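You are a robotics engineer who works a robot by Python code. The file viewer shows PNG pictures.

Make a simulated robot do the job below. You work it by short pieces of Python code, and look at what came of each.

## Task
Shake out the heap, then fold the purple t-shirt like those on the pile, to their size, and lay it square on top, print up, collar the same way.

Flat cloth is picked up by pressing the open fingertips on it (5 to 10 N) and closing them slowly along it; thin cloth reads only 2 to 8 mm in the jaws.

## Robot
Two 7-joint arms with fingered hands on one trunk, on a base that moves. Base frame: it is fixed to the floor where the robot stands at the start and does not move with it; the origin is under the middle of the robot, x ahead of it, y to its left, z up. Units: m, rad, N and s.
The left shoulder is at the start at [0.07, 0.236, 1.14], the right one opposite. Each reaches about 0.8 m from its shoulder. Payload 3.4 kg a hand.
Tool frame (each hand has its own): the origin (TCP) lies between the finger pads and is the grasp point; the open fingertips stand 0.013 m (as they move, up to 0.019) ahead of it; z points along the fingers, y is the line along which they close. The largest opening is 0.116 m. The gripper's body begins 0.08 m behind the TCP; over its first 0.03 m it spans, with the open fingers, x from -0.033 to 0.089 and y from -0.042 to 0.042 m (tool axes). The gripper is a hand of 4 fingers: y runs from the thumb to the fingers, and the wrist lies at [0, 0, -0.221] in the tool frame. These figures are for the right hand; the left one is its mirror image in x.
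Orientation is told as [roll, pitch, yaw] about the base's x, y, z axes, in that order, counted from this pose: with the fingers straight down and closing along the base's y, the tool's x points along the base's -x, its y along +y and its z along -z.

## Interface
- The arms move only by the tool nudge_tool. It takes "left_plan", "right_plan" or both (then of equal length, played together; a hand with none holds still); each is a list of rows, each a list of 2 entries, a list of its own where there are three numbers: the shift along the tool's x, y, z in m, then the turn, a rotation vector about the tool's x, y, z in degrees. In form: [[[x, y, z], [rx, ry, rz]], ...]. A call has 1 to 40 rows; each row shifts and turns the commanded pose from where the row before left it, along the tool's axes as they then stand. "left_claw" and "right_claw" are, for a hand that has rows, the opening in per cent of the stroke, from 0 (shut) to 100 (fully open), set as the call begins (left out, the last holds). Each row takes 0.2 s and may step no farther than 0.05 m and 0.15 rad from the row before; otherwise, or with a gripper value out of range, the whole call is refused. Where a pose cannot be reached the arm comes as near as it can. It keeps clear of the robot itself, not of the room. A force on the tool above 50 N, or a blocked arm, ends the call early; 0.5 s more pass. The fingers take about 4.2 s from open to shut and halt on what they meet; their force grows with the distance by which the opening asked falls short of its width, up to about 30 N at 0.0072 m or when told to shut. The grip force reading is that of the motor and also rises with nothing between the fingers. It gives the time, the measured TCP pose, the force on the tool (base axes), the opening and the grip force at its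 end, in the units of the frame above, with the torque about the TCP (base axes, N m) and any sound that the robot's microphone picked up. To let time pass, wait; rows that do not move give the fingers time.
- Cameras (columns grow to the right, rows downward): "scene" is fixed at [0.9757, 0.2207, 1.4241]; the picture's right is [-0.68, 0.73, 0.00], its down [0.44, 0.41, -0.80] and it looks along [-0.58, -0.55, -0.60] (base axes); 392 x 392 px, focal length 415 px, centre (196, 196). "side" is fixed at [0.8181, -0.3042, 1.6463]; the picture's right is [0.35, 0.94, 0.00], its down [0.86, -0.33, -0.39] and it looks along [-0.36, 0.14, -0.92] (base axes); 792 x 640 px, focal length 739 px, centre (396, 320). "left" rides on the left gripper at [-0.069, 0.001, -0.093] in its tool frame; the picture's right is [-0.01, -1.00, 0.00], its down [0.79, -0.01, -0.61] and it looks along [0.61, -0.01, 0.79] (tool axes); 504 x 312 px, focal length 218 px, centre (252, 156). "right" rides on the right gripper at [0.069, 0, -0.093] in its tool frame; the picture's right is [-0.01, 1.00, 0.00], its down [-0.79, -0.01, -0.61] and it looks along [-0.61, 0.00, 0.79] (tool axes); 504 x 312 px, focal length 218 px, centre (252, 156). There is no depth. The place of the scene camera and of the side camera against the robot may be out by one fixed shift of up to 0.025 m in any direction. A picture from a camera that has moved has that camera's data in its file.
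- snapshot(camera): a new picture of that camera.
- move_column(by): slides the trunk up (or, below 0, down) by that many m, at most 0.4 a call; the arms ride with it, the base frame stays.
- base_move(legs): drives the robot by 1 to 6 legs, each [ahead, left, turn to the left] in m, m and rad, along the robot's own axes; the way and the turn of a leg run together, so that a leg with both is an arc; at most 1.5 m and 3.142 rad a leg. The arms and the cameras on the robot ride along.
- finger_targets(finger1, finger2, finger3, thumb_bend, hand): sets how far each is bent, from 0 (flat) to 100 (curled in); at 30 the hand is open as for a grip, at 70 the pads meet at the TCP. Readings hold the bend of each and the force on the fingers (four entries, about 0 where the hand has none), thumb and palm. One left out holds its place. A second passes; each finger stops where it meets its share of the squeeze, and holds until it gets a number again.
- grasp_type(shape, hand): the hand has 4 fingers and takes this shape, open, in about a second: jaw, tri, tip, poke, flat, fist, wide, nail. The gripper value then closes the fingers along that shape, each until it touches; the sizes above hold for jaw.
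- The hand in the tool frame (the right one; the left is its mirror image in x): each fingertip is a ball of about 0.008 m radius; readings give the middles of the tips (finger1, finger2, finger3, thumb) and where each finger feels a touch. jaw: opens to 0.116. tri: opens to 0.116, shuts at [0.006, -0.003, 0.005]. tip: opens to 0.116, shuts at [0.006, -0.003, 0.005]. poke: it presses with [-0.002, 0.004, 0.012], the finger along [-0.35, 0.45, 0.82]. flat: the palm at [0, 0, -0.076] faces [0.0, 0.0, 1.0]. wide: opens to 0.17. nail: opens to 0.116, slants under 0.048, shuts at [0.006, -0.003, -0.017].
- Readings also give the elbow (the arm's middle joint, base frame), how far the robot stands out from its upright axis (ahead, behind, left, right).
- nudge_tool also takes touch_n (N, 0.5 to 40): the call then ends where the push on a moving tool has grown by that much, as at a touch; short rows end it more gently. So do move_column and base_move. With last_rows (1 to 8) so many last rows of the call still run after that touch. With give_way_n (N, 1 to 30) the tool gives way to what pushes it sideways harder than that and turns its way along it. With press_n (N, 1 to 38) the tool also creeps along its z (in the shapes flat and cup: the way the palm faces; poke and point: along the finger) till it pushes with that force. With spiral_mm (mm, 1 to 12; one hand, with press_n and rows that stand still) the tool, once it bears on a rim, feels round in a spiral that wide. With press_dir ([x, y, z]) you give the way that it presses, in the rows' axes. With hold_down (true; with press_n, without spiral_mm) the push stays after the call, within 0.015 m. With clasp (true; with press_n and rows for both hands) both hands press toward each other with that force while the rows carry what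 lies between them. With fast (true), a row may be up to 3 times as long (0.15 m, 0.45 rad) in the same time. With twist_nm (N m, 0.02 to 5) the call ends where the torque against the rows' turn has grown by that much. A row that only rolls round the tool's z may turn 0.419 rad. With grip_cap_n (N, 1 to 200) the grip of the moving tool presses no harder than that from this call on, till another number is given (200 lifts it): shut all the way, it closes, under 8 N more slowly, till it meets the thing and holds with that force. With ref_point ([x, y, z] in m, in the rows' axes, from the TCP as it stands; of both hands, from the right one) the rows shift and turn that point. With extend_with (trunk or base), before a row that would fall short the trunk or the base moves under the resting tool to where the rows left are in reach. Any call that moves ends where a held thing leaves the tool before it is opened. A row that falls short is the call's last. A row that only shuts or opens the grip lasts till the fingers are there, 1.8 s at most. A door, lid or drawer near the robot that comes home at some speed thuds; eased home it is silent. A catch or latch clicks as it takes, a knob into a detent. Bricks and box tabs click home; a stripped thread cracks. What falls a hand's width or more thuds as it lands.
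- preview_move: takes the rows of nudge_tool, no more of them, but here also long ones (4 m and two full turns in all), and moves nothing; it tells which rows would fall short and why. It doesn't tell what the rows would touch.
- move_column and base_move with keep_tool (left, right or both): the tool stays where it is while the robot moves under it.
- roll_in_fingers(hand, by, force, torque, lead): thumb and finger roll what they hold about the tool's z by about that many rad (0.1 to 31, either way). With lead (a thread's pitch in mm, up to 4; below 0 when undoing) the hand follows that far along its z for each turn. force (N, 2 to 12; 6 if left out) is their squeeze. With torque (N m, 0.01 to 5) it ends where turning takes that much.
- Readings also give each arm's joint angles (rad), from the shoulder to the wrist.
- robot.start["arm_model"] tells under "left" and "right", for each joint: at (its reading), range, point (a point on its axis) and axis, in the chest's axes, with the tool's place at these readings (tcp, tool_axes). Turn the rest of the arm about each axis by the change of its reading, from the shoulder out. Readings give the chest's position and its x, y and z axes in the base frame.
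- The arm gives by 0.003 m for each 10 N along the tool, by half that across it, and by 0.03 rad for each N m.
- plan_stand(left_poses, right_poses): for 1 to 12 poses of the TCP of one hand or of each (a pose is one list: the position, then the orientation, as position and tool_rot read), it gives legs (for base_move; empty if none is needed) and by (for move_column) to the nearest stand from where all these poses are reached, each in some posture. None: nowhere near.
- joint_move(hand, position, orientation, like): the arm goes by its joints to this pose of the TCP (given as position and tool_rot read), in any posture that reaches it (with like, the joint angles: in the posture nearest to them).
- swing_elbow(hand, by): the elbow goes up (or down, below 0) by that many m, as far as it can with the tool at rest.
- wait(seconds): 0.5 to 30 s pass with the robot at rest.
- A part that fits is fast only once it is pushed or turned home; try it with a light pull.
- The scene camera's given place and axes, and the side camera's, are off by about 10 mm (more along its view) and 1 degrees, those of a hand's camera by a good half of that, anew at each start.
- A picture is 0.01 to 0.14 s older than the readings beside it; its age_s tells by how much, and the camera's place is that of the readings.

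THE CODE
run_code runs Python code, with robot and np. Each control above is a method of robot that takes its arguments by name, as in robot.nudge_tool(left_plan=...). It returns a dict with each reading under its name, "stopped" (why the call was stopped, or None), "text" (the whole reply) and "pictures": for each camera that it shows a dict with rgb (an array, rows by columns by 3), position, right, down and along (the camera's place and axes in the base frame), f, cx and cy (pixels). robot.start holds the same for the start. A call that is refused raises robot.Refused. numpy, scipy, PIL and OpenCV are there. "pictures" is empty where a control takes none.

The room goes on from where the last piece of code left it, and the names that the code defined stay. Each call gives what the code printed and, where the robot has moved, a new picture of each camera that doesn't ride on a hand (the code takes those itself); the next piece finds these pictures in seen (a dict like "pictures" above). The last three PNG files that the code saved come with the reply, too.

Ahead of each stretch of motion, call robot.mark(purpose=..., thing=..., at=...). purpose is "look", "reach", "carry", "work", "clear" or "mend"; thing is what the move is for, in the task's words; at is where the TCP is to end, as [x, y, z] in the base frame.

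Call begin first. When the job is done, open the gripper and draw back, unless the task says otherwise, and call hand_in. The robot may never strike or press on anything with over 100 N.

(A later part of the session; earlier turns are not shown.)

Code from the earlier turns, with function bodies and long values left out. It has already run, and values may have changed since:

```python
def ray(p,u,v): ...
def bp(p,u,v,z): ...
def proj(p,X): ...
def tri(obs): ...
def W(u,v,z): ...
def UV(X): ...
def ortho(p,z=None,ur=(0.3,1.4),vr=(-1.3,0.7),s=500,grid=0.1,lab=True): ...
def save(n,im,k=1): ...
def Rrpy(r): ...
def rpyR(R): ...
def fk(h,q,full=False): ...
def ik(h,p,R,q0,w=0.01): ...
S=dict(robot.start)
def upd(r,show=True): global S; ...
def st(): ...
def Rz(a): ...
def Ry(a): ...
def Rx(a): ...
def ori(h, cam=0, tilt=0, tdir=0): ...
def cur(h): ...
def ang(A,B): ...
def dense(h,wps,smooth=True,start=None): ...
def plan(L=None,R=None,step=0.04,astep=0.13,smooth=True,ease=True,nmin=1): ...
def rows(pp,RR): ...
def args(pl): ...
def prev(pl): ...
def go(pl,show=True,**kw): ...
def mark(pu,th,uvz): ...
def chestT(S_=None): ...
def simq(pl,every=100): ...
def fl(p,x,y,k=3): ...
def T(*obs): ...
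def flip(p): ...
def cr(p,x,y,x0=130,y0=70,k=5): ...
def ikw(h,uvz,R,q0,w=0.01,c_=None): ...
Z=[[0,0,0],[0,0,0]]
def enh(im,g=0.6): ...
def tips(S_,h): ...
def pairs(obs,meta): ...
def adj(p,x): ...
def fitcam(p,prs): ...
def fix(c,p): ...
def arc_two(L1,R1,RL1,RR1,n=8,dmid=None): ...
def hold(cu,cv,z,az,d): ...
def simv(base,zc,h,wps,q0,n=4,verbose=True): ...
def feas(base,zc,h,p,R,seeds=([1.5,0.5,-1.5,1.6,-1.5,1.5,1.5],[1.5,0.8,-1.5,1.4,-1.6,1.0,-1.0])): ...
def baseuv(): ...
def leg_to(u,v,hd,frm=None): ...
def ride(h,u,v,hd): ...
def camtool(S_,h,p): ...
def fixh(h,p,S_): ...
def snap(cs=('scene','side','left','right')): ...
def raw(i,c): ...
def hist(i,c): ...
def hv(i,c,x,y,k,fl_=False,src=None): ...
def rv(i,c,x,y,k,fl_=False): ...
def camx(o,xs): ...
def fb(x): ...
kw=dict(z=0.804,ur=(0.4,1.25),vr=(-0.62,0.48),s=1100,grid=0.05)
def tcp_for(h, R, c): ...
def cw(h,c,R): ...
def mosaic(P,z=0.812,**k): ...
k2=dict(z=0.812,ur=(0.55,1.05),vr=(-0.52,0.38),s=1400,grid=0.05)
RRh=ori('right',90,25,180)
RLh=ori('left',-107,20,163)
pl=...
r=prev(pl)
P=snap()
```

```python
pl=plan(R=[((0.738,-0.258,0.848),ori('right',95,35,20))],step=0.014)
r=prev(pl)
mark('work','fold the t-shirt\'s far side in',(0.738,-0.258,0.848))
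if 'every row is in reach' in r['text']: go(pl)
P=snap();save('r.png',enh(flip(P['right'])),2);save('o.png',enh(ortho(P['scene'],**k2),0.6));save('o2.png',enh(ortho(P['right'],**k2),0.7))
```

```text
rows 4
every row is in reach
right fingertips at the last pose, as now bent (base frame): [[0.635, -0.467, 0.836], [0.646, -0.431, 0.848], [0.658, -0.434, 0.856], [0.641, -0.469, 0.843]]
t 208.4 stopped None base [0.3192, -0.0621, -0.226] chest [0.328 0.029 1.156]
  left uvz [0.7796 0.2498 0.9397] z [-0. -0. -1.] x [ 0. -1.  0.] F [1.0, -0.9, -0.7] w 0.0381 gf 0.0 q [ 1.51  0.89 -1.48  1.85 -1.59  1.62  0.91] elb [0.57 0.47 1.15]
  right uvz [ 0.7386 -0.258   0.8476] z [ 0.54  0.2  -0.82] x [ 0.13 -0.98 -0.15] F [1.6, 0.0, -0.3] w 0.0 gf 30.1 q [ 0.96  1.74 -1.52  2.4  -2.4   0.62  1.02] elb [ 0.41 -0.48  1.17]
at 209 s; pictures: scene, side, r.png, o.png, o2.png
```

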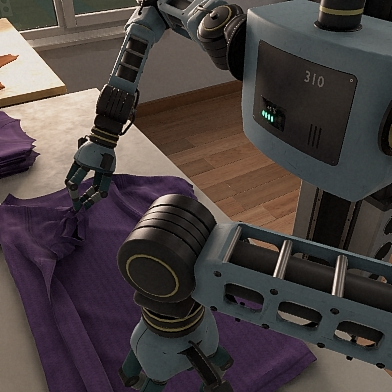

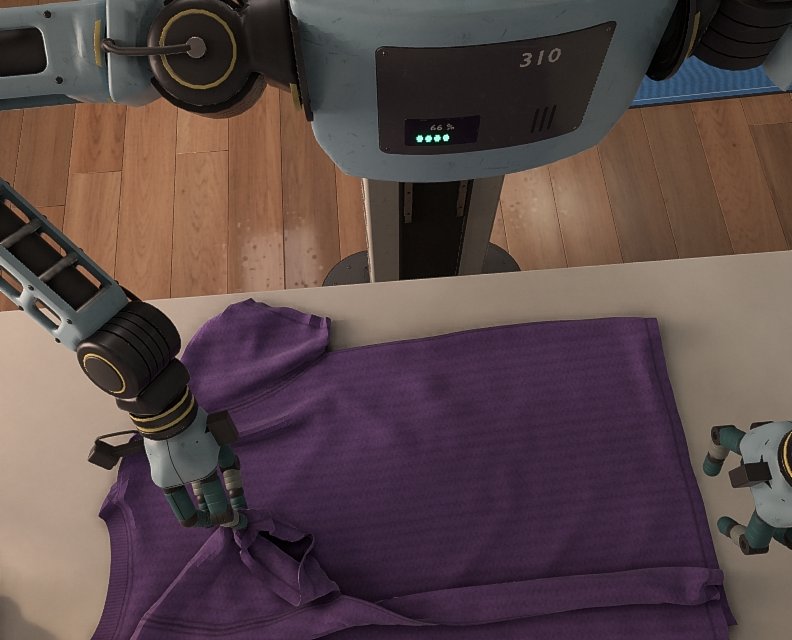

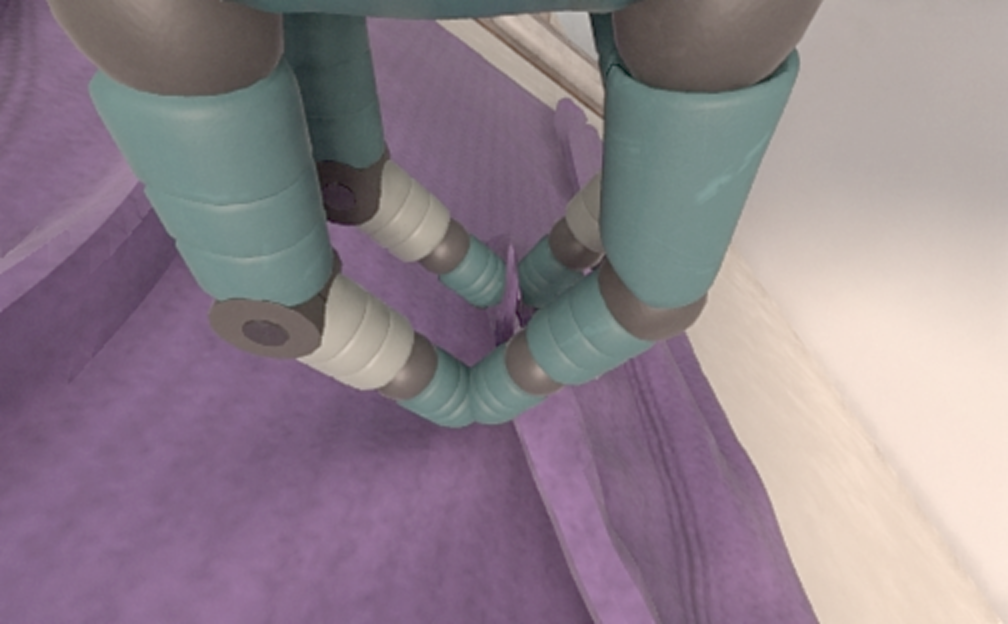

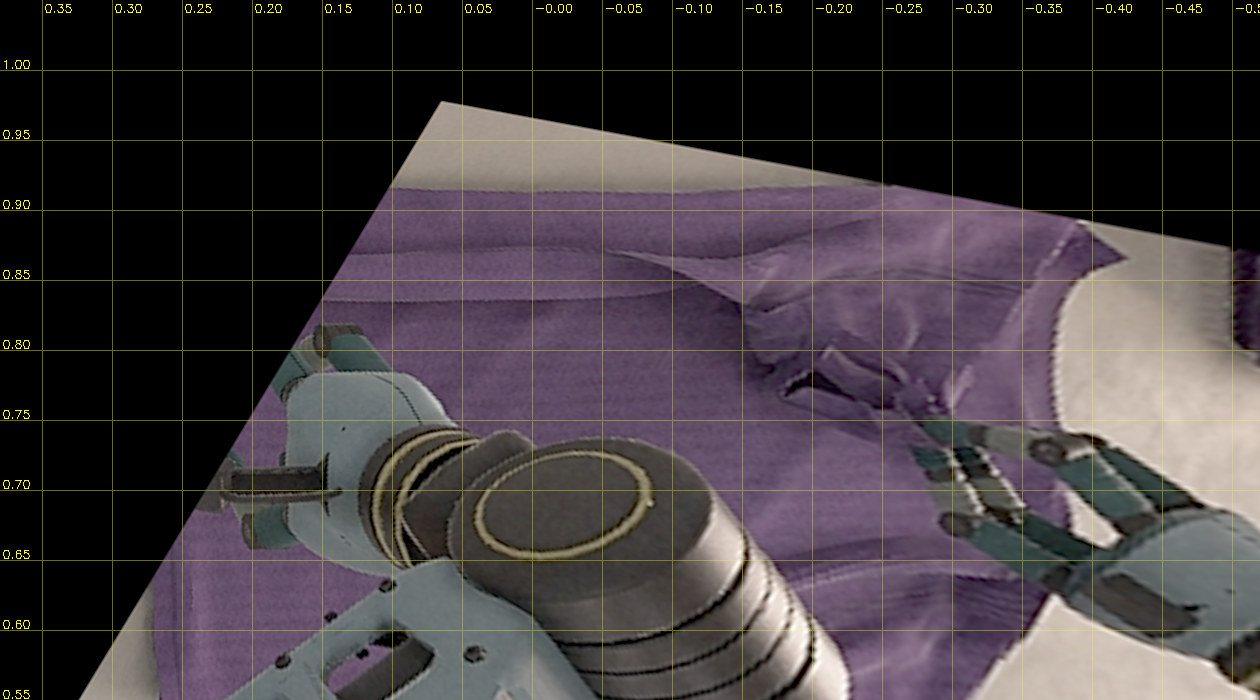

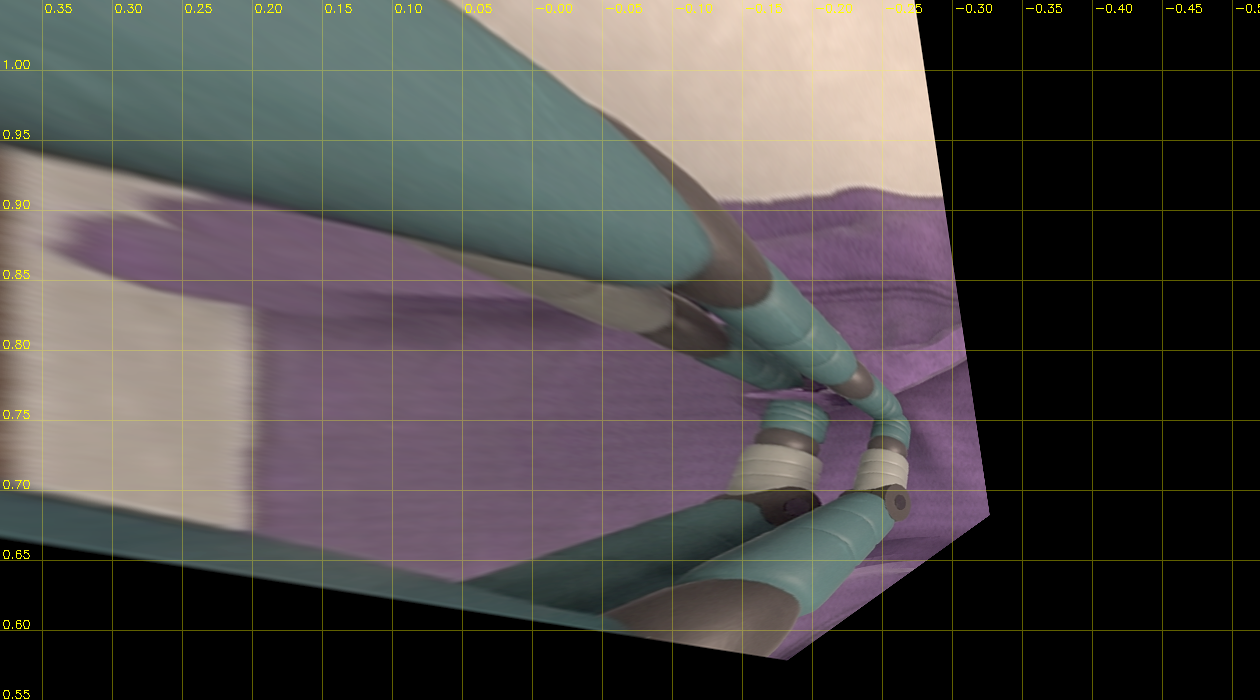

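```python
go(plan(R=[((0.737,-0.258,0.838),None)],step=0.01),False)
mark('clear','the t-shirt\'s far sleeve',(0.70,-0.26,0.92))
upd(robot.nudge_tool(right_plan=[Z],right_claw=25),False)
pl=plan(R=[((0.715,-0.262,0.855),ori('right',95,30,20)),((0.70,-0.26,0.92),ori('right',92,10,20))],step=0.025);r=prev(pl)
if 'every row is in reach' in r['text']: go(pl,right_claw=34)
P=snap();save('o.png',enh(ortho(P['scene'],**k2),0.6));save('o2.png',enh(ortho(P['side'],**kw),0.7))
B3=(0.25,0.02,0)
RLu=ori('left',-90);RRu=ori('right',90)
simv(B3,1.25,'left',[(ride('left',*B3)[0]+[0,0,0.09],RLu),((0.553,0.24,0.817),RLu),((0.64,0.24,0.88),ori('left',-90,12,180)),((0.70,0.24,0.83),ori('left',-90,28,180))],S['left_joint angles'])
simv(B3,1.25,'right',[(ride('right',*B3)[0]+[0,0,0.09],RRu),((0.495,-0.22,0.817),RRu),((0.65,-0.22,0.96),ori('right',90,5,180)),((0.80,-0.22,0.845),ori('right',90,14,180))],S['right_joint angles'])
```

```text
rows 4
every row is in reach
right fingertips at the last pose, as now bent (base frame): [[0.578, -0.455, 0.911], [0.586, -0.418, 0.912], [0.63, -0.429, 0.92], [0.62, -0.465, 0.918]]
t 212.0 stopped None base [0.3192, -0.0621, -0.226] chest [0.328 0.029 1.156]
  left uvz [0.7793 0.2497 0.9399] z [-0. -0. -1.] x [ 0. -1.  0.] F [0.5, -0.9, -0.5] w 0.0381 gf 0.1 q [ 1.51  0.89 -1.48  1.85 -1.59  1.62  0.91] elb [0.57 0.47 1.15]
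  right uvz [ 0.6998 -0.2604  0.92  ] z [ 0.16  0.06 -0.98] x [ 0.04 -1.   -0.06] F [-0.1, 0.4, -0.3] w 0.0387 gf 0.1 q [ 1.1   1.63 -1.18  2.4  -1.69  1.34  0.8 ] elb [ 0.43 -0.48  1.16]
   l [0.72 0.22 1.03] q [ 1.51  0.87 -1.49  1.82 -1.6   1.61  0.95] err 0.000 reach 0.401 wrist(ch) [0.47 0.2  0.  ] elb z 1.24
   l [0.55 0.24 0.82] q [ 1.07  1.11 -1.82  2.19 -2.2   1.17  1.24] err 0.000 reach 0.317 wrist(ch) [ 0.3   0.22 -0.21] elb z 1.17
   l [0.64 0.24 0.88] q [ 1.21  0.93 -1.62  1.82 -1.7   1.43  0.91] err 0.000 reach 0.400 wrist(ch) [ 0.44  0.22 -0.15] elb z 1.18
   l [0.7  0.24 0.83] q [ 1.16  0.49 -1.61  0.98 -1.51  1.6   0.5 ] err 0.000 reach 0.536 wrist(ch) [ 0.55  0.22 -0.22] elb z 1.15
   r [ 0.61 -0.29  1.01] q [ 1.13  1.44 -1.18  2.25 -1.64  1.57  0.79] err 0.000 reach 0.302 wrist(ch) [ 0.36 -0.31 -0.02] elb z 1.23
   r [ 0.5  -0.22  0.82] q [ 0.69  1.29 -1.56  2.35 -2.38  1.19  1.22] err 0.000 reach 0.277 wrist(ch) [ 0.25 -0.24 -0.21] elb z 1.17
   r [ 0.65 -0.22  0.96] q [ 1.1   1.07 -1.26  2.01 -1.75  1.62  0.91] err 0.000 reach 0.359 wrist(ch) [ 0.42 -0.24 -0.07] elb z 1.19
   r [ 0.8  -0.22  0.84] q [ 1.16  0.31 -1.35  0.59 -1.79  1.53  0.26] err 0.000 reach 0.569 wrist(ch) [ 0.6  -0.24 -0.19] elb z 1.15
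at 212 s; pictures: scene, side, o.png, o2.png
```

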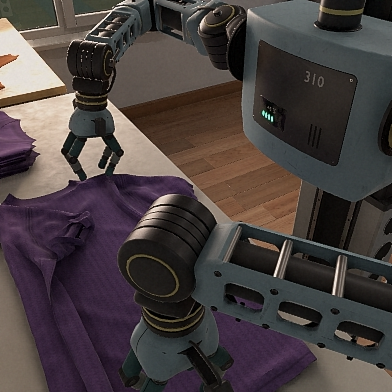

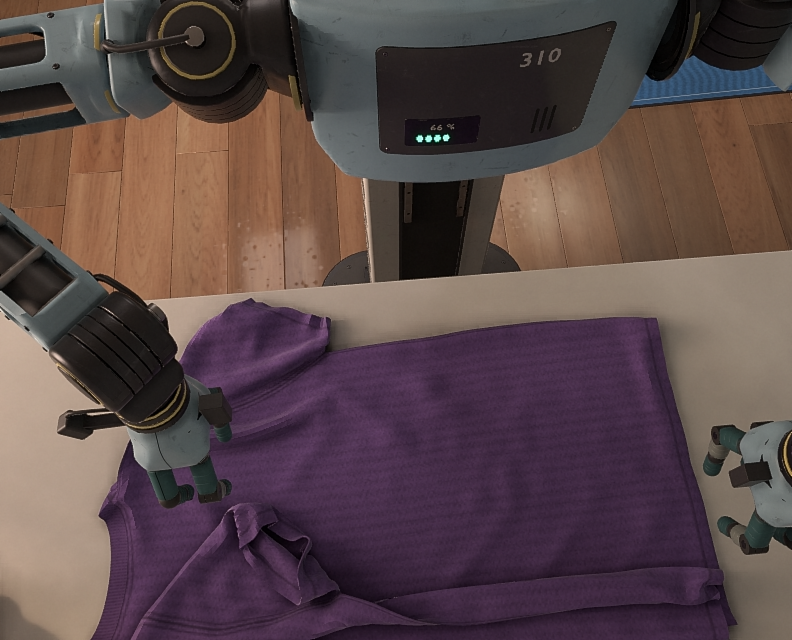

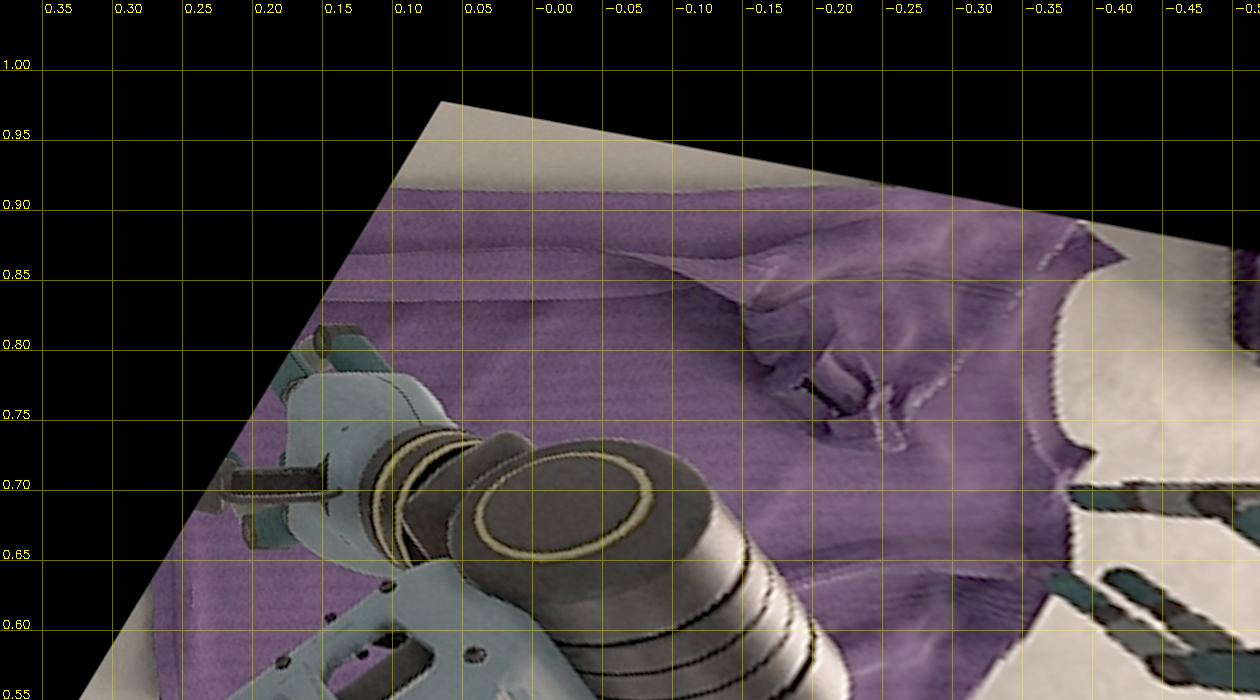

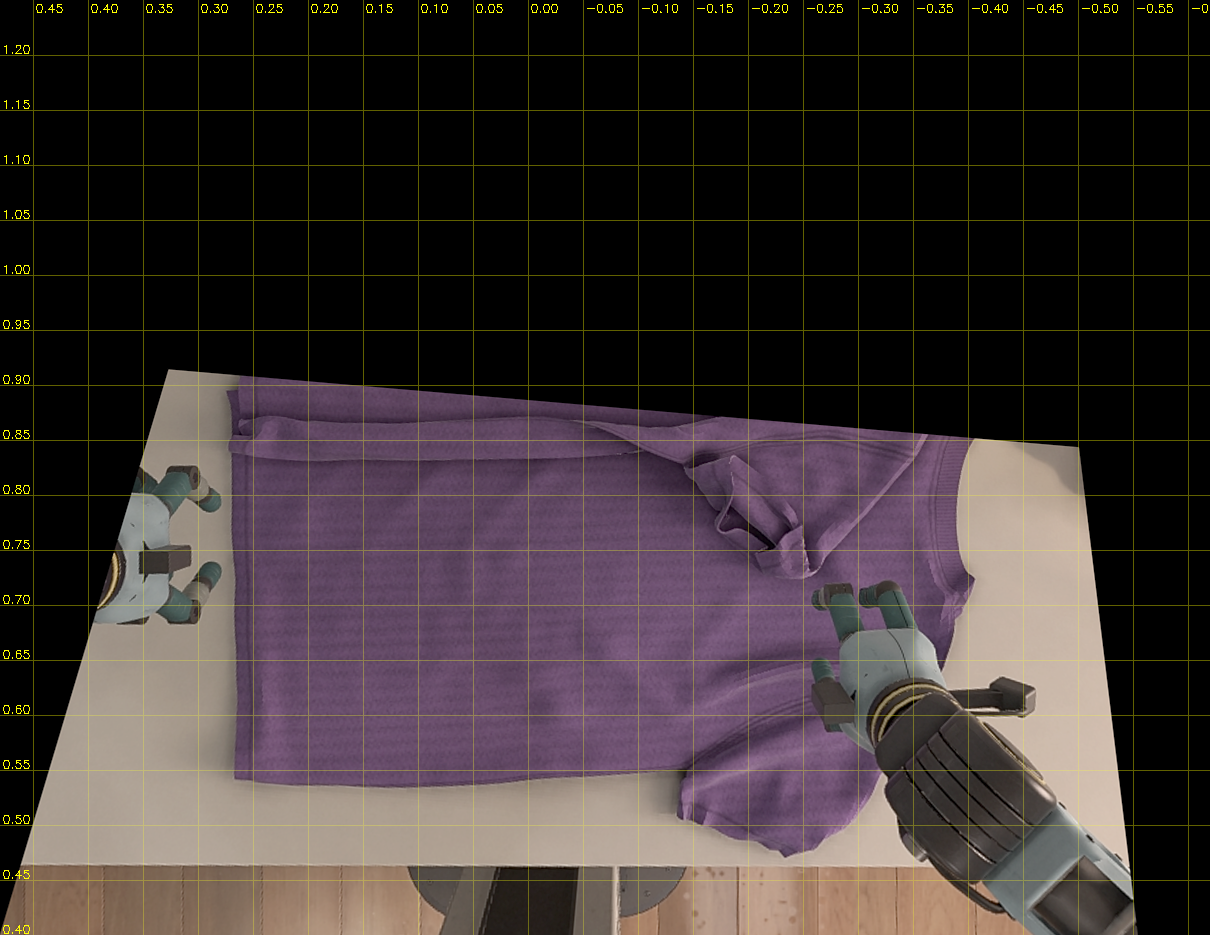

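```python
import inspect
P=snap()
a,b=mosaic(P,ur=(0.42,1.05),vr=(-0.55,0.40),s=1200)
save('a.png',b);save('b.png',a)
save('c.png',np.vstack([enh(P['left']['rgb'],0.7),enh(P['right']['rgb'],0.7)]),2)
st()
```

```text
t 212.0 stopped None base [0.3192, -0.0621, -0.226] chest [0.328 0.029 1.156]
  left uvz [0.7793 0.2497 0.9399] z [-0. -0. -1.] x [ 0. -1.  0.] F [0.5, -0.9, -0.5] w 0.0381 gf 0.1 q [ 1.51  0.89 -1.48  1.85 -1.59  1.62  0.91] elb [0.57 0.47 1.15]
  right uvz [ 0.6998 -0.2604  0.92  ] z [ 0.16  0.06 -0.98] x [ 0.04 -1.   -0.06] F [-0.1, 0.4, -0.3] w 0.0387 gf 0.1 q [ 1.1   1.63 -1.18  2.4  -1.69  1.34  0.8 ] elb [ 0.43 -0.48  1.16]
at 212 s; pictures: a.png, b.png, c.png
```

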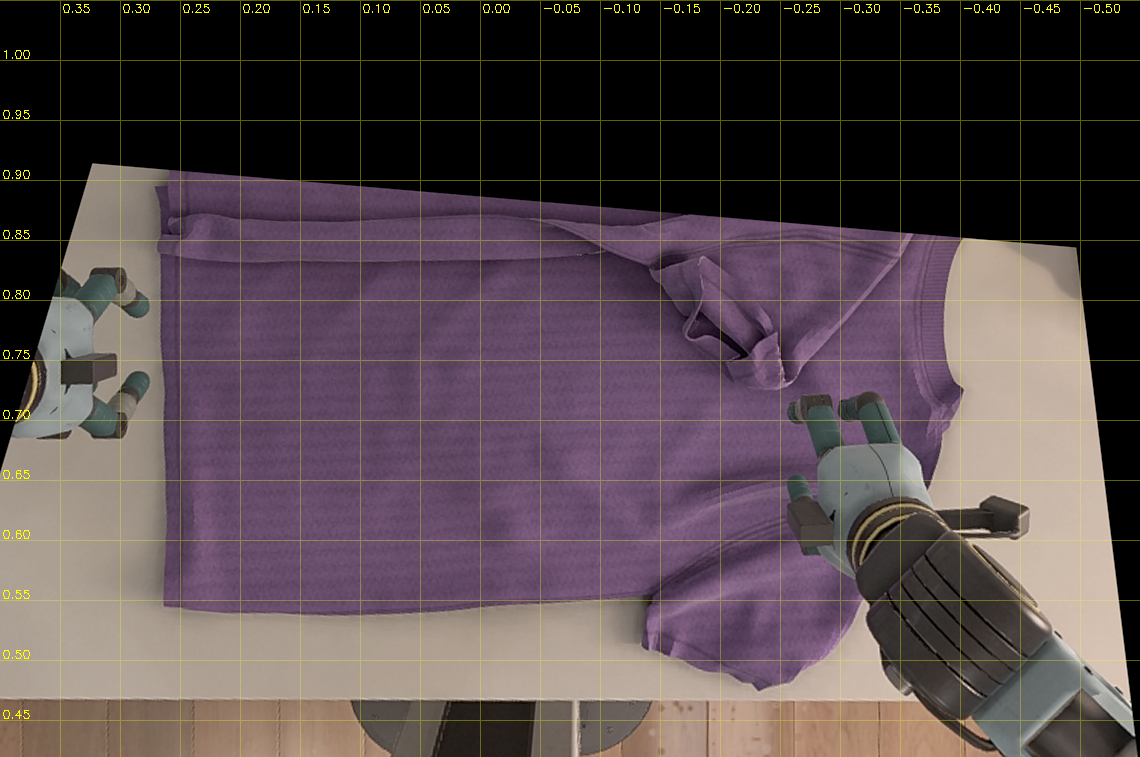

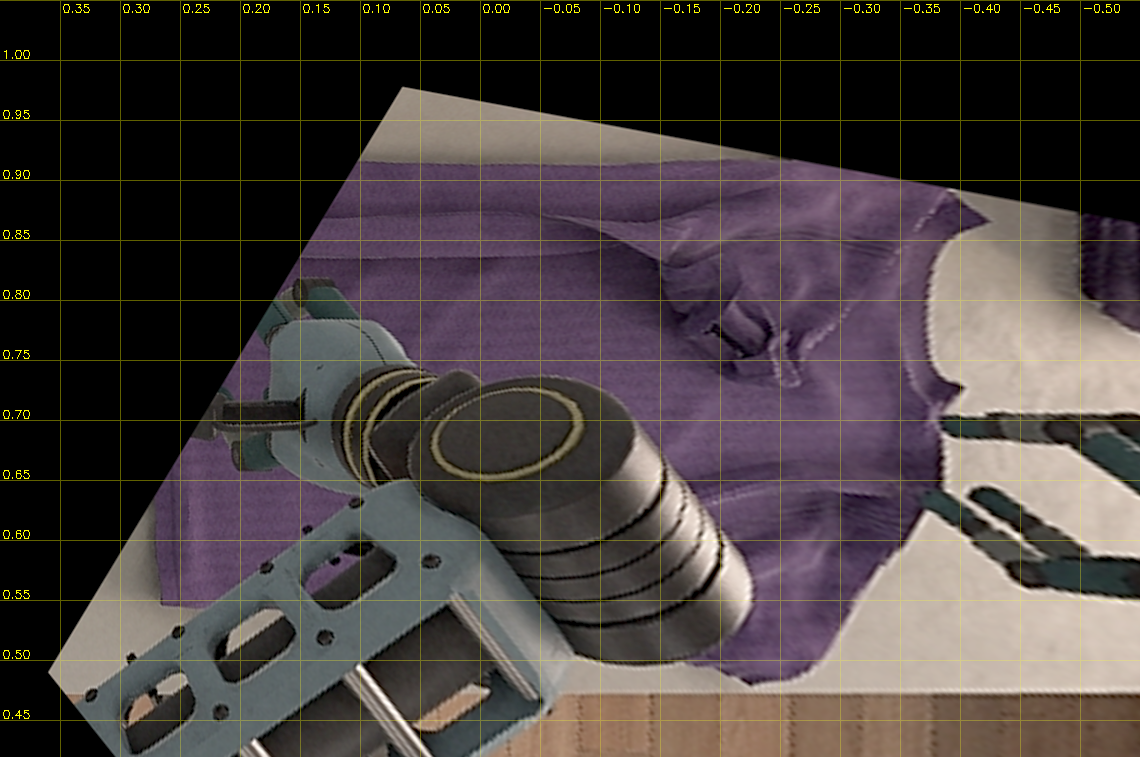

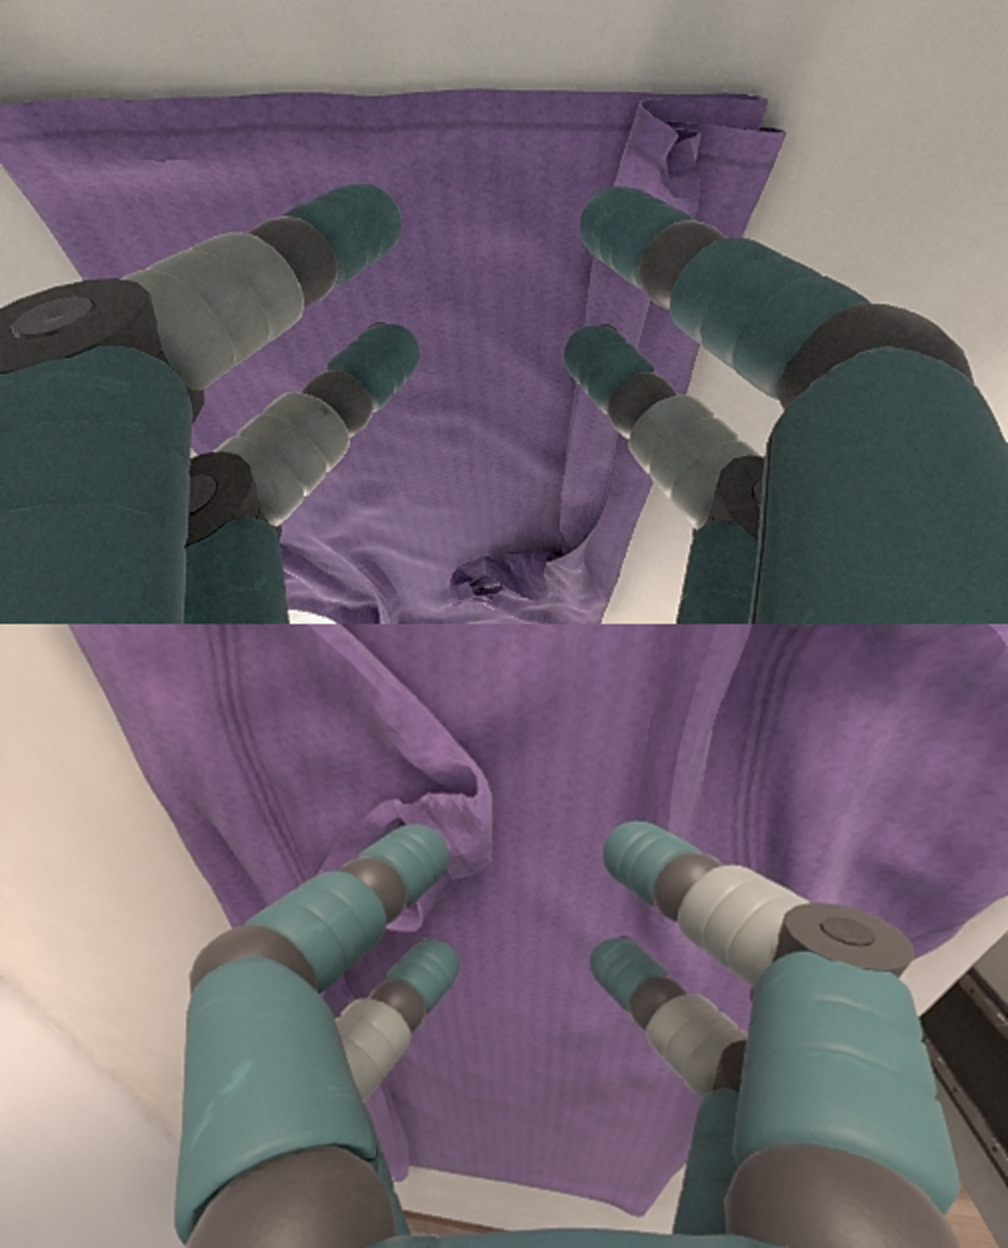

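```python
RLu=ori('left',-90);RRu=ori('right',90)
qL=S['left_joint angles'];qR=S['right_joint angles']
for B,zc in [((0.25,0.02,0),1.25),((0.27,0.02,0),1.25),((0.27,0.02,0),1.28),((0.25,0.02,0),1.22)]:
    print(B,zc)
    simv(B,zc,'left',[((0.70,0.25,1.0),RLu),((0.556,0.235,0.816),RLu),((0.64,0.235,0.88),ori('left',-90,15,180)),((0.725,0.235,0.83),ori('left',-90,35,180))],qL)
    simv(B,zc,'right',[((0.62,-0.25,1.0),RRu),((0.50,-0.21,0.816),RRu),((0.65,-0.21,0.95),ori('right',90,10,180)),((0.80,-0.21,0.845),ori('right',90,20,180))],qR)
```

```text
(0.25, 0.02, 0) 1.25
   l [0.7  0.25 1.  ] q [ 1.41  0.99 -1.48  1.9  -1.66  1.57  0.9 ] err 0.000 reach 0.384 wrist(ch) [ 0.45  0.23 -0.03] elb z 1.23
   l [0.56 0.24 0.82] q [ 1.08  1.09 -1.83  2.17 -2.19  1.17  1.25] err 0.000 reach 0.320 wrist(ch) [ 0.31  0.22 -0.21] elb z 1.17
   l [0.64 0.24 0.88] q [ 1.25  0.88 -1.66  1.77 -1.63  1.45  0.89] err 0.000 reach 0.411 wrist(ch) [ 0.45  0.22 -0.16] elb z 1.19
   l [0.72 0.24 0.83] q [ 1.16  0.07 -1.64  0.2  -1.48  1.74  0.13] err 0.004 reach 0.580 wrist(ch) [ 0.6   0.22 -0.24] elb z 1.14
   r [ 0.62 -0.25  1.  ] q [ 1.15  1.3  -1.22  2.23 -1.69  1.59  0.91] err 0.000 reach 0.306 wrist(ch) [ 0.37 -0.27 -0.03] elb z 1.22
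   r [ 0.5  -0.21  0.82] q [ 0.71  1.25 -1.58  2.33 -2.37  1.21  1.24] err 0.000 reach 0.281 wrist(ch) [ 0.25 -0.23 -0.21] elb z 1.16
   r [ 0.65 -0.21  0.95] q [ 1.12  0.99 -1.29  1.91 -1.7   1.66  0.9 ] err 0.000 reach 0.380 wrist(ch) [ 0.44 -0.23 -0.08] elb z 1.18
   r [ 0.8  -0.21  0.84] q [ 1.21  0.09 -1.37  0.2  -1.77  1.57  0.1 ] err 0.009 reach 0.580 wrist(ch) [ 0.61 -0.23 -0.19] elb z 1.16
(0.27, 0.02, 0) 1.25
   l [0.7  0.25 1.  ] q [ 1.45  1.04 -1.52  1.99 -1.65  1.54  0.94] err 0.000 reach 0.364 wrist(ch) [ 0.43  0.23 -0.03] elb z 1.23
   l [0.56 0.24 0.82] q [ 1.06  1.12 -1.85  2.23 -2.25  1.17  1.29] err 0.000 reach 0.306 wrist(ch) [ 0.29  0.22 -0.21] elb z 1.17
   l [0.64 0.24 0.88] q [ 1.24  0.93 -1.67  1.85 -1.65  1.44  0.93] err 0.000 reach 0.393 wrist(ch) [ 0.43  0.22 -0.16] elb z 1.19
   l [0.72 0.24 0.83] q [ 1.16  0.28 -1.65  0.61 -1.44  1.72  0.33] err 0.000 reach 0.568 wrist(ch) [ 0.58  0.22 -0.24] elb z 1.14
   r [ 0.62 -0.25  1.  ] q [ 1.13  1.36 -1.21  2.31 -1.69  1.57  0.93] err 0.000 reach 0.286 wrist(ch) [ 0.35 -0.27 -0.03] elb z 1.22
   r [ 0.5  -0.21  0.82] q [ 0.67  1.28 -1.6   2.38 -2.43  1.2   1.28] err 0.000 reach 0.268 wrist(ch) [ 0.23 -0.23 -0.21] elb z 1.17
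   r [ 0.65 -0.21  0.95] q [ 1.09  1.04 -1.29  2.   -1.7   1.65  0.94] err 0.000 reach 0.361 wrist(ch) [ 0.42 -0.23 -0.08] elb z 1.18
   r [ 0.8  -0.21  0.84] q [ 1.17  0.25 -1.38  0.5  -1.75  1.61  0.24] err 0.000 reach 0.573 wrist(ch) [ 0.61 -0.23 -0.2 ] elb z 1.15
(0.27, 0.02, 0) 1.28
   l [0.7  0.25 1.  ] q [ 1.4   1.03 -1.56  1.97 -1.7   1.48  0.94] err 0.000 reach 0.367 wrist(ch) [ 0.43  0.23 -0.06] elb z 1.25
   l [0.56 0.24 0.82] q [ 0.99  1.07 -1.85  2.14 -2.3   1.12  1.29] err 0.000 reach 0.327 wrist(ch) [ 0.29  0.22 -0.24] elb z 1.19
   l [0.64 0.24 0.88] q [ 1.16  0.9  -1.66  1.79 -1.7   1.4   0.91] err 0.000 reach 0.406 wrist(ch) [ 0.43  0.22 -0.19] elb z 1.20
   l [0.72 0.24 0.83] q [ 1.09  0.07 -1.63  0.21 -1.5   1.69  0.14] err 0.001 reach 0.580 wrist(ch) [ 0.58  0.22 -0.27] elb z 1.15
   r [ 0.62 -0.25  1.  ] q [ 1.07  1.35 -1.26  2.29 -1.77  1.51  0.93] err 0.000 reach 0.291 wrist(ch) [ 0.35 -0.27 -0.06] elb z 1.25
   r [ 0.5  -0.21  0.82] q [ 0.63  1.22 -1.62  2.29 -2.49  1.15  1.29] err 0.000 reach 0.292 wrist(ch) [ 0.23 -0.23 -0.24] elb z 1.18
   r [ 0.65 -0.21  0.95] q [ 1.04  1.02 -1.32  1.97 -1.76  1.59  0.92] err 0.000 reach 0.369 wrist(ch) [ 0.42 -0.23 -0.11] elb z 1.20
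   r [ 0.8  -0.21  0.84] q [ 1.15  0.1  -1.37  0.2  -1.77  1.53  0.1 ] err 0.003 reach 0.580 wrist(ch) [ 0.6  -0.23 -0.23] elb z 1.17
(0.25, 0.02, 0) 1.22
   l [0.7  0.25 1.  ] q [ 1.5   0.99 -1.48  1.9  -1.6   1.61  0.91] err 0.000 reach 0.383 wrist(ch) [0.45 0.23 0.  ] elb z 1.21
   l [0.56 0.24 0.82] q [ 1.13  1.13 -1.8   2.25 -2.14  1.23  1.24] err 0.000 reach 0.301 wrist(ch) [ 0.31  0.22 -0.18] elb z 1.15
   l [0.64 0.24 0.88] q [ 1.3   0.91 -1.63  1.82 -1.59  1.51  0.91] err 0.000 reach 0.401 wrist(ch) [ 0.45  0.22 -0.13] elb z 1.17
   l [0.72 0.24 0.83] q [ 1.21  0.21 -1.64  0.48 -1.44  1.79  0.27] err 0.000 reach 0.574 wrist(ch) [ 0.6   0.22 -0.21] elb z 1.12
   r [ 0.62 -0.25  1.  ] q [ 1.2   1.3  -1.18  2.24 -1.62  1.66  0.91] err 0.000 reach 0.305 wrist(ch) [ 0.37 -0.27  0.  ] elb z 1.20
   r [ 0.5  -0.21  0.82] q [ 0.77  1.3  -1.55  2.42 -2.31  1.26  1.24] err 0.000 reach 0.259 wrist(ch) [ 0.25 -0.23 -0.18] elb z 1.15
   r [ 0.65 -0.21  0.95] q [ 1.17  1.   -1.27  1.94 -1.64  1.72  0.91] err 0.000 reach 0.375 wrist(ch) [ 0.44 -0.23 -0.05] elb z 1.16
   r [ 0.8  -0.21  0.84] q [ 1.26  0.1  -1.39  0.2  -1.75  1.64  0.1 ] err 0.002 reach 0.580 wrist(ch) [ 0.62 -0.23 -0.17] elb z 1.14
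at 212 s; pictures: none, as the robot has not moved
```

```python
am=robot.start['arm_model']
print([j['range'] for j in am['right']['joints']] if 'joints' in am['right'] else am['right'].keys())
for B,zc in [((0.28,0.02,0),1.25),((0.29,0.02,0),1.26)]:
    print(B,zc)
    simv(B,zc,'left',[((0.70,0.25,1.0),RLu),((0.556,0.235,0.816),RLu),((0.64,0.235,0.88),ori('left',-90,15,180)),((0.725,0.235,0.83),ori('left',-90,35,180))],qL)
    simv(B,zc,'right',[((0.62,-0.25,1.0),RRu),((0.50,-0.21,0.816),RRu),((0.65,-0.21,0.95),ori('right',90,10,180)),((0.80,-0.21,0.845),ori('right',90,20,180))],qR)
print({k:v for k,v in S.items() if k not in('pictures','text')})
```

```text
dict_keys(['at', 'range', 'point', 'axis', 'slides', 'tcp', 'tool_axes'])
(0.28, 0.02, 0) 1.25
   l [0.7  0.25 1.  ] q [ 1.45  1.07 -1.53  2.03 -1.65  1.54  0.96] err 0.000 reach 0.354 wrist(ch) [ 0.42  0.23 -0.03] elb z 1.23
   l [0.56 0.24 0.82] q [ 1.03  1.13 -1.84  2.26 -2.28  1.18  1.31] err 0.000 reach 0.299 wrist(ch) [ 0.28  0.22 -0.21] elb z 1.17
   l [0.64 0.24 0.88] q [ 1.22  0.95 -1.66  1.9  -1.67  1.44  0.95] err 0.000 reach 0.384 wrist(ch) [ 0.42  0.22 -0.16] elb z 1.19
   l [0.72 0.24 0.83] q [ 1.15  0.35 -1.64  0.74 -1.45  1.71  0.39] err 0.000 reach 0.559 wrist(ch) [ 0.57  0.22 -0.24] elb z 1.14
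   r [ 0.62 -0.25  1.  ] q [ 1.12  1.39 -1.21  2.35 -1.69  1.56  0.95] err 0.000 reach 0.276 wrist(ch) [ 0.34 -0.27 -0.03] elb z 1.23
   r [ 0.5  -0.21  0.82] q [ 0.68  1.29 -1.63  2.41 -2.47  1.2   1.31] err 0.002 reach 0.262 wrist(ch) [ 0.22 -0.23 -0.21] elb z 1.17
   r [ 0.65 -0.21  0.95] q [ 1.1   1.07 -1.31  2.04 -1.7   1.64  0.96] err 0.000 reach 0.351 wrist(ch) [ 0.41 -0.23 -0.08] elb z 1.19
   r [ 0.8  -0.21  0.84] q [ 1.15  0.34 -1.4   0.67 -1.73  1.61  0.32] err 0.000 reach 0.564 wrist(ch) [ 0.6  -0.23 -0.2 ] elb z 1.15
(0.29, 0.02, 0) 1.26
   l [0.7  0.25 1.  ] q [ 1.43  1.09 -1.54  2.07 -1.67  1.52  0.98] err 0.000 reach 0.345 wrist(ch) [ 0.41  0.23 -0.04] elb z 1.24
   l [0.56 0.24 0.82] q [ 1.    1.13 -1.86  2.26 -2.33  1.16  1.33] err 0.000 reach 0.299 wrist(ch) [ 0.27  0.22 -0.22] elb z 1.18
   l [0.64 0.24 0.88] q [ 1.19  0.96 -1.66  1.92 -1.7   1.42  0.97] err 0.000 reach 0.379 wrist(ch) [ 0.41  0.22 -0.17] elb z 1.19
   l [0.72 0.24 0.83] q [ 1.13  0.38 -1.63  0.8  -1.46  1.68  0.42] err 0.000 reach 0.554 wrist(ch) [ 0.56  0.22 -0.25] elb z 1.15
   r [ 0.62 -0.25  1.  ] q [ 1.09  1.42 -1.23  2.39 -1.72  1.53  0.96] err 0.000 reach 0.268 wrist(ch) [ 0.33 -0.27 -0.04] elb z 1.24
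   r [ 0.5  -0.21  0.82] q [ 0.68  1.28 -1.69  2.4  -2.52  1.17  1.34] err 0.005 reach 0.265 wrist(ch) [ 0.21 -0.23 -0.22] elb z 1.18
   r [ 0.65 -0.21  0.95] q [ 1.1   1.09 -1.35  2.07 -1.71  1.6   0.97] err 0.000 reach 0.344 wrist(ch) [ 0.4  -0.23 -0.09] elb z 1.20
   r [ 0.8  -0.21  0.84] q [ 1.13  0.38 -1.42  0.75 -1.71  1.59  0.36] err 0.000 reach 0.558 wrist(ch) [ 0.59 -0.23 -0.21] elb z 1.15
{'stopped': None, 'clock': 212.0, 'left_position': [0.8179, 0.0267, 0.9399], 'left_tool_rot': [0.002, 0.003, 1.297], 'left_wrist_force': [0.5, -0.9, -0.5], 'left_torque': [0.14, 0.1, 0.0], 'left_grip_width': 0.0381, 'left_finger_force': 0.1, 'left_shape': 'jaw', 'left_bend': [57.0, 57.0, 57.0, 57.0], 'left_finger forces': [0.0, 0.0, 0.0, 0.1, 0.0, 0.0], 'left_fingertips': [[-0.0182, 0.0256, 0.0052], [0.0192, 0.0275, 0.0047], [0.0188, -0.0265, 0.0054], [-0.0176, -0.0272, 0.0034]], 'left_joint angles': [1.513, 0.887, -1.485, 1.85, -1.593, 1.618, 0.913], 'left_elbow': [0.676, 0.299, 1.148], 'right_position': [0.6017, -0.4421, 0.92], 'right_tool_rot': [-0.167, -0.056, 1.332], 'right_wrist_force': [-0.1, 0.4, -0.3], 'right_torque': [-0.05, -0.02, -0.01], 'right_grip_width': 0.0387, 'right_finger_force': 0.1, 'right_shape': 'jaw', 'right_bend': [57.0, 56.0, 56.0, 57.0], 'right_finger forces': [0.1, 0.0, 0.0, 0.0, 0.0, 0.0], 'right_fingertips': [[0.0189, 0.0273, 0.0051], [-0.0187, 0.028, 0.0054], [-0.0185, -0.0278, 0.005], [0.0192, -0.0262, 0.0056]], 'right_joint angles': [1.1, 1.634, -1.176, 2.402, -1.691, 1.339, 0.805], 'right_elbow': [0.287, -0.577, 1.162], "right joints allow a turn about the tool's z of": [2.094, -3.665], 'trunk travel left (down, up)': [-0.663, 0.277], 'robot x, y, heading': [0.3192, -0.0621, -0.226], 'stands out': [0.53, 0.26, 0.5, 0.58], 'chest position': [0.3235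, -0.0619, 1.1563], 'chest axes': [[0.9744, -0.2249, -0.0021], [0.2249, 0.9744, 0.0005], [0.0019, -0.0009, 1.0]]}
at 212 s; pictures: none, as the robot has not moved
```

```python
mark('reach','purple t-shirt',(0.556,0.235,0.816))
upd(robot.move_column(by=0.10),False)
upd(robot.base_move(legs=[leg_to(0.27,0.02,0)]))
pl=plan(L=[((0.60,0.235,0.95),RLu),((0.558,0.235,0.865),RLu)],R=[((0.54,-0.225,0.95),RRu),((0.502,-0.21,0.865),RRu)])
r=prev(pl);simq(pl)
if 'every row is in reach' in r['text']:
    go(pl,left_claw=30,right_claw=30)
    P=snap()
    a,b=mosaic(P,ur=(0.42,1.05),vr=(-0.55,0.40),s=1200)
    save('a.png',b)
    save('c.png',np.vstack([enh(P['left']['rgb'],0.7),enh(P['right']['rgb'],0.7)]),2)
```

```text
t 215.8 stopped None base [0.265, -0.0494, -0.274] chest [0.276 0.021 1.255]
  left uvz [0.7378 0.2179 1.0386] z [-0. -0. -1.] x [-0.05 -1.    0.  ] F [0.2, -0.8, -0.5] w 0.0381 gf 0.0 q [ 1.52  0.89 -1.5   1.85 -1.59  1.61  0.91] elb [0.54 0.45 1.25]
  right uvz [ 0.6329 -0.2866  1.0196] z [ 0.16  0.05 -0.99] x [-0.01 -1.   -0.06] F [0.0, 0.4, 0.1] w 0.0387 gf 0.1 q [ 1.09  1.63 -1.16  2.4  -1.69  1.35  0.8 ] elb [ 0.36 -0.49  1.26]
rows 7
right hand would fall short: row 3, 4, 5 (row 3: joint 4 at its end (1 is at the shoulder); short by 0.036 m and 0.035 rad; the last pose is in reach with the trunk moved by 0.05 m; with extend_with the robot looks for a place from which the rows are in reach)
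left fingertips at the last pose, as now bent (base frame): [[0.58, 0.099, 0.86], [0.569, 0.063, 0.86], [0.621, 0.048, 0.86], [0.631, 0.084, 0.861]]
right fingertips at the last pose, as now bent (base frame): [[0.393, -0.35, 0.86], [0.403, -0.313, 0.86], [0.457, -0.328, 0.86], [0.445, -0.364, 0.86]]
left end [ 1.06  1.19 -1.74  2.36 -2.18  1.28  1.28] maxerr 0.0
right end [ 1.69  1.17 -2.52  2.46 -2.21  1.05  1.44] maxerr 0.027
at 216 s; pictures: scene, side
```

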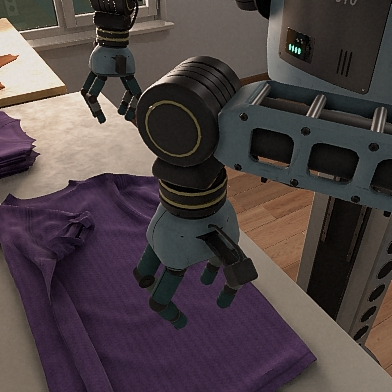

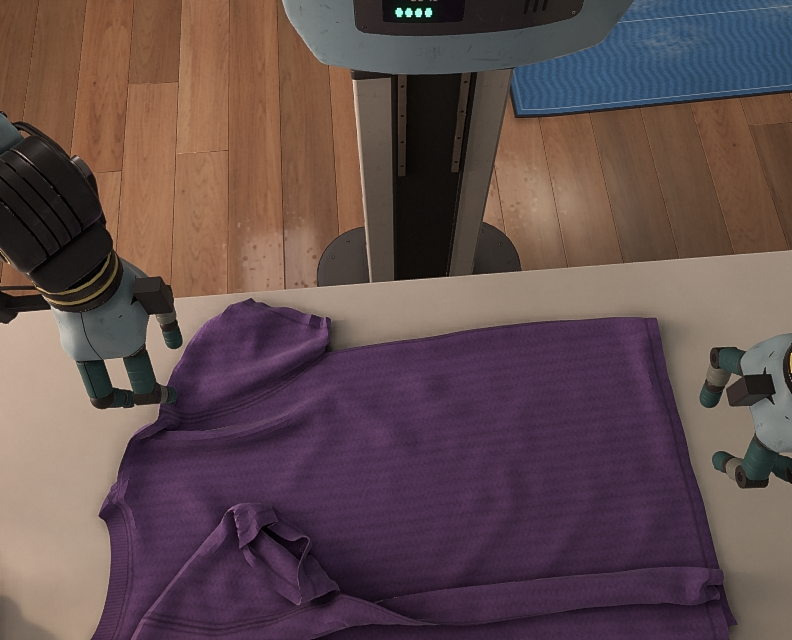

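```python
P=snap(('scene','side'))
a,b=mosaic(P,ur=(0.42,1.05),vr=(-0.55,0.40),s=1200)
save('a.png',b)
pl=plan(L=[((0.63,0.23,0.94),RLu),((0.558,0.235,0.85),RLu)],R=[((0.585,-0.25,0.93),ori('right',90,4,180)),((0.505,-0.21,0.85),ori('right',90,9,180))])
r=prev(pl);simq(pl,1)
if 'every row is in reach' in r['text']:
    go(pl,left_claw=30,right_claw=30)
    P=snap()
    save('c.png',np.vstack([enh(P['left']['rgb'],0.7),enh(P['right']['rgb'],0.7)]),2)
```

```text
rows 7
every row is in reach
left fingertips at the last pose, as now bent (base frame): [[0.58, 0.099, 0.845], [0.569, 0.062, 0.845], [0.621, 0.048, 0.846], [0.631, 0.083, 0.847]]
right fingertips at the last pose, as now bent (base frame): [[0.396, -0.35, 0.849], [0.405, -0.314, 0.849], [0.459, -0.329, 0.841], [0.447, -0.365, 0.841]]
left 1 [ 1.48  0.94 -1.51  1.95 -1.62  1.58  0.97] 0.0
left 2 [ 1.43  1.01 -1.54  2.07 -1.68  1.53  1.03] 0.0
left 3 [ 1.37  1.08 -1.59  2.18 -1.76  1.46  1.1 ] 0.0
left 4 [ 1.29  1.13 -1.63  2.26 -1.87  1.41  1.16] 0.0
left 5 [ 1.22  1.16 -1.7   2.31 -1.99  1.34  1.21] 0.0
left 6 [ 1.15  1.17 -1.77  2.33 -2.11  1.28  1.26] 0.0
left 7 [ 1.09  1.17 -1.81  2.32 -2.21  1.23  1.29] 0.0
left end [ 1.09  1.17 -1.81  2.32 -2.21  1.23  1.29] maxerr 0.0
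right 1 [ 1.06  1.57 -1.19  2.37 -1.72  1.37  0.83] 0.0
right 2 [ 1.02  1.51 -1.22  2.36 -1.76  1.39  0.87] 0.0
right 3 [ 0.97  1.45 -1.26  2.35 -1.81  1.41  0.91] 0.0
right 4 [ 0.91  1.38 -1.3   2.34 -1.87  1.42  0.97] 0.0
right 5 [ 0.83  1.35 -1.36  2.36 -1.95  1.39  1.03] 0.0
right 6 [ 0.76  1.31 -1.41  2.37 -2.05  1.36  1.1 ] 0.0
right 7 [ 0.7   1.27 -1.45  2.37 -2.13  1.34  1.16] 0.0
right end [ 0.7   1.27 -1.45  2.37 -2.13  1.34  1.16] maxerr 0.0
t 218.5 stopped None base [0.265, -0.0494, -0.274] chest [0.274 0.022 1.256]
  left uvz [0.5565 0.2348 0.8505] z [ 0.01  0.   -1.  ] x [-0. -1. -0.] F [0.5, -0.3, -0.1] w 0.0347 gf 0.0 q [ 1.1   1.17 -1.83  2.33 -2.22  1.23  1.3 ] elb [0.46 0.5  1.19]
  right uvz [ 0.5043 -0.2096  0.85  ] z [-0.15 -0.   -0.99] x [ 0. -1.  0.] F [-0.1, 0.1, 0.2] w 0.0344 gf 0.1 q [ 0.71  1.27 -1.47  2.38 -2.14  1.34  1.17] elb [ 0.41 -0.47  1.18]
at 218 s; pictures: scene, side, a.png, c.png
```

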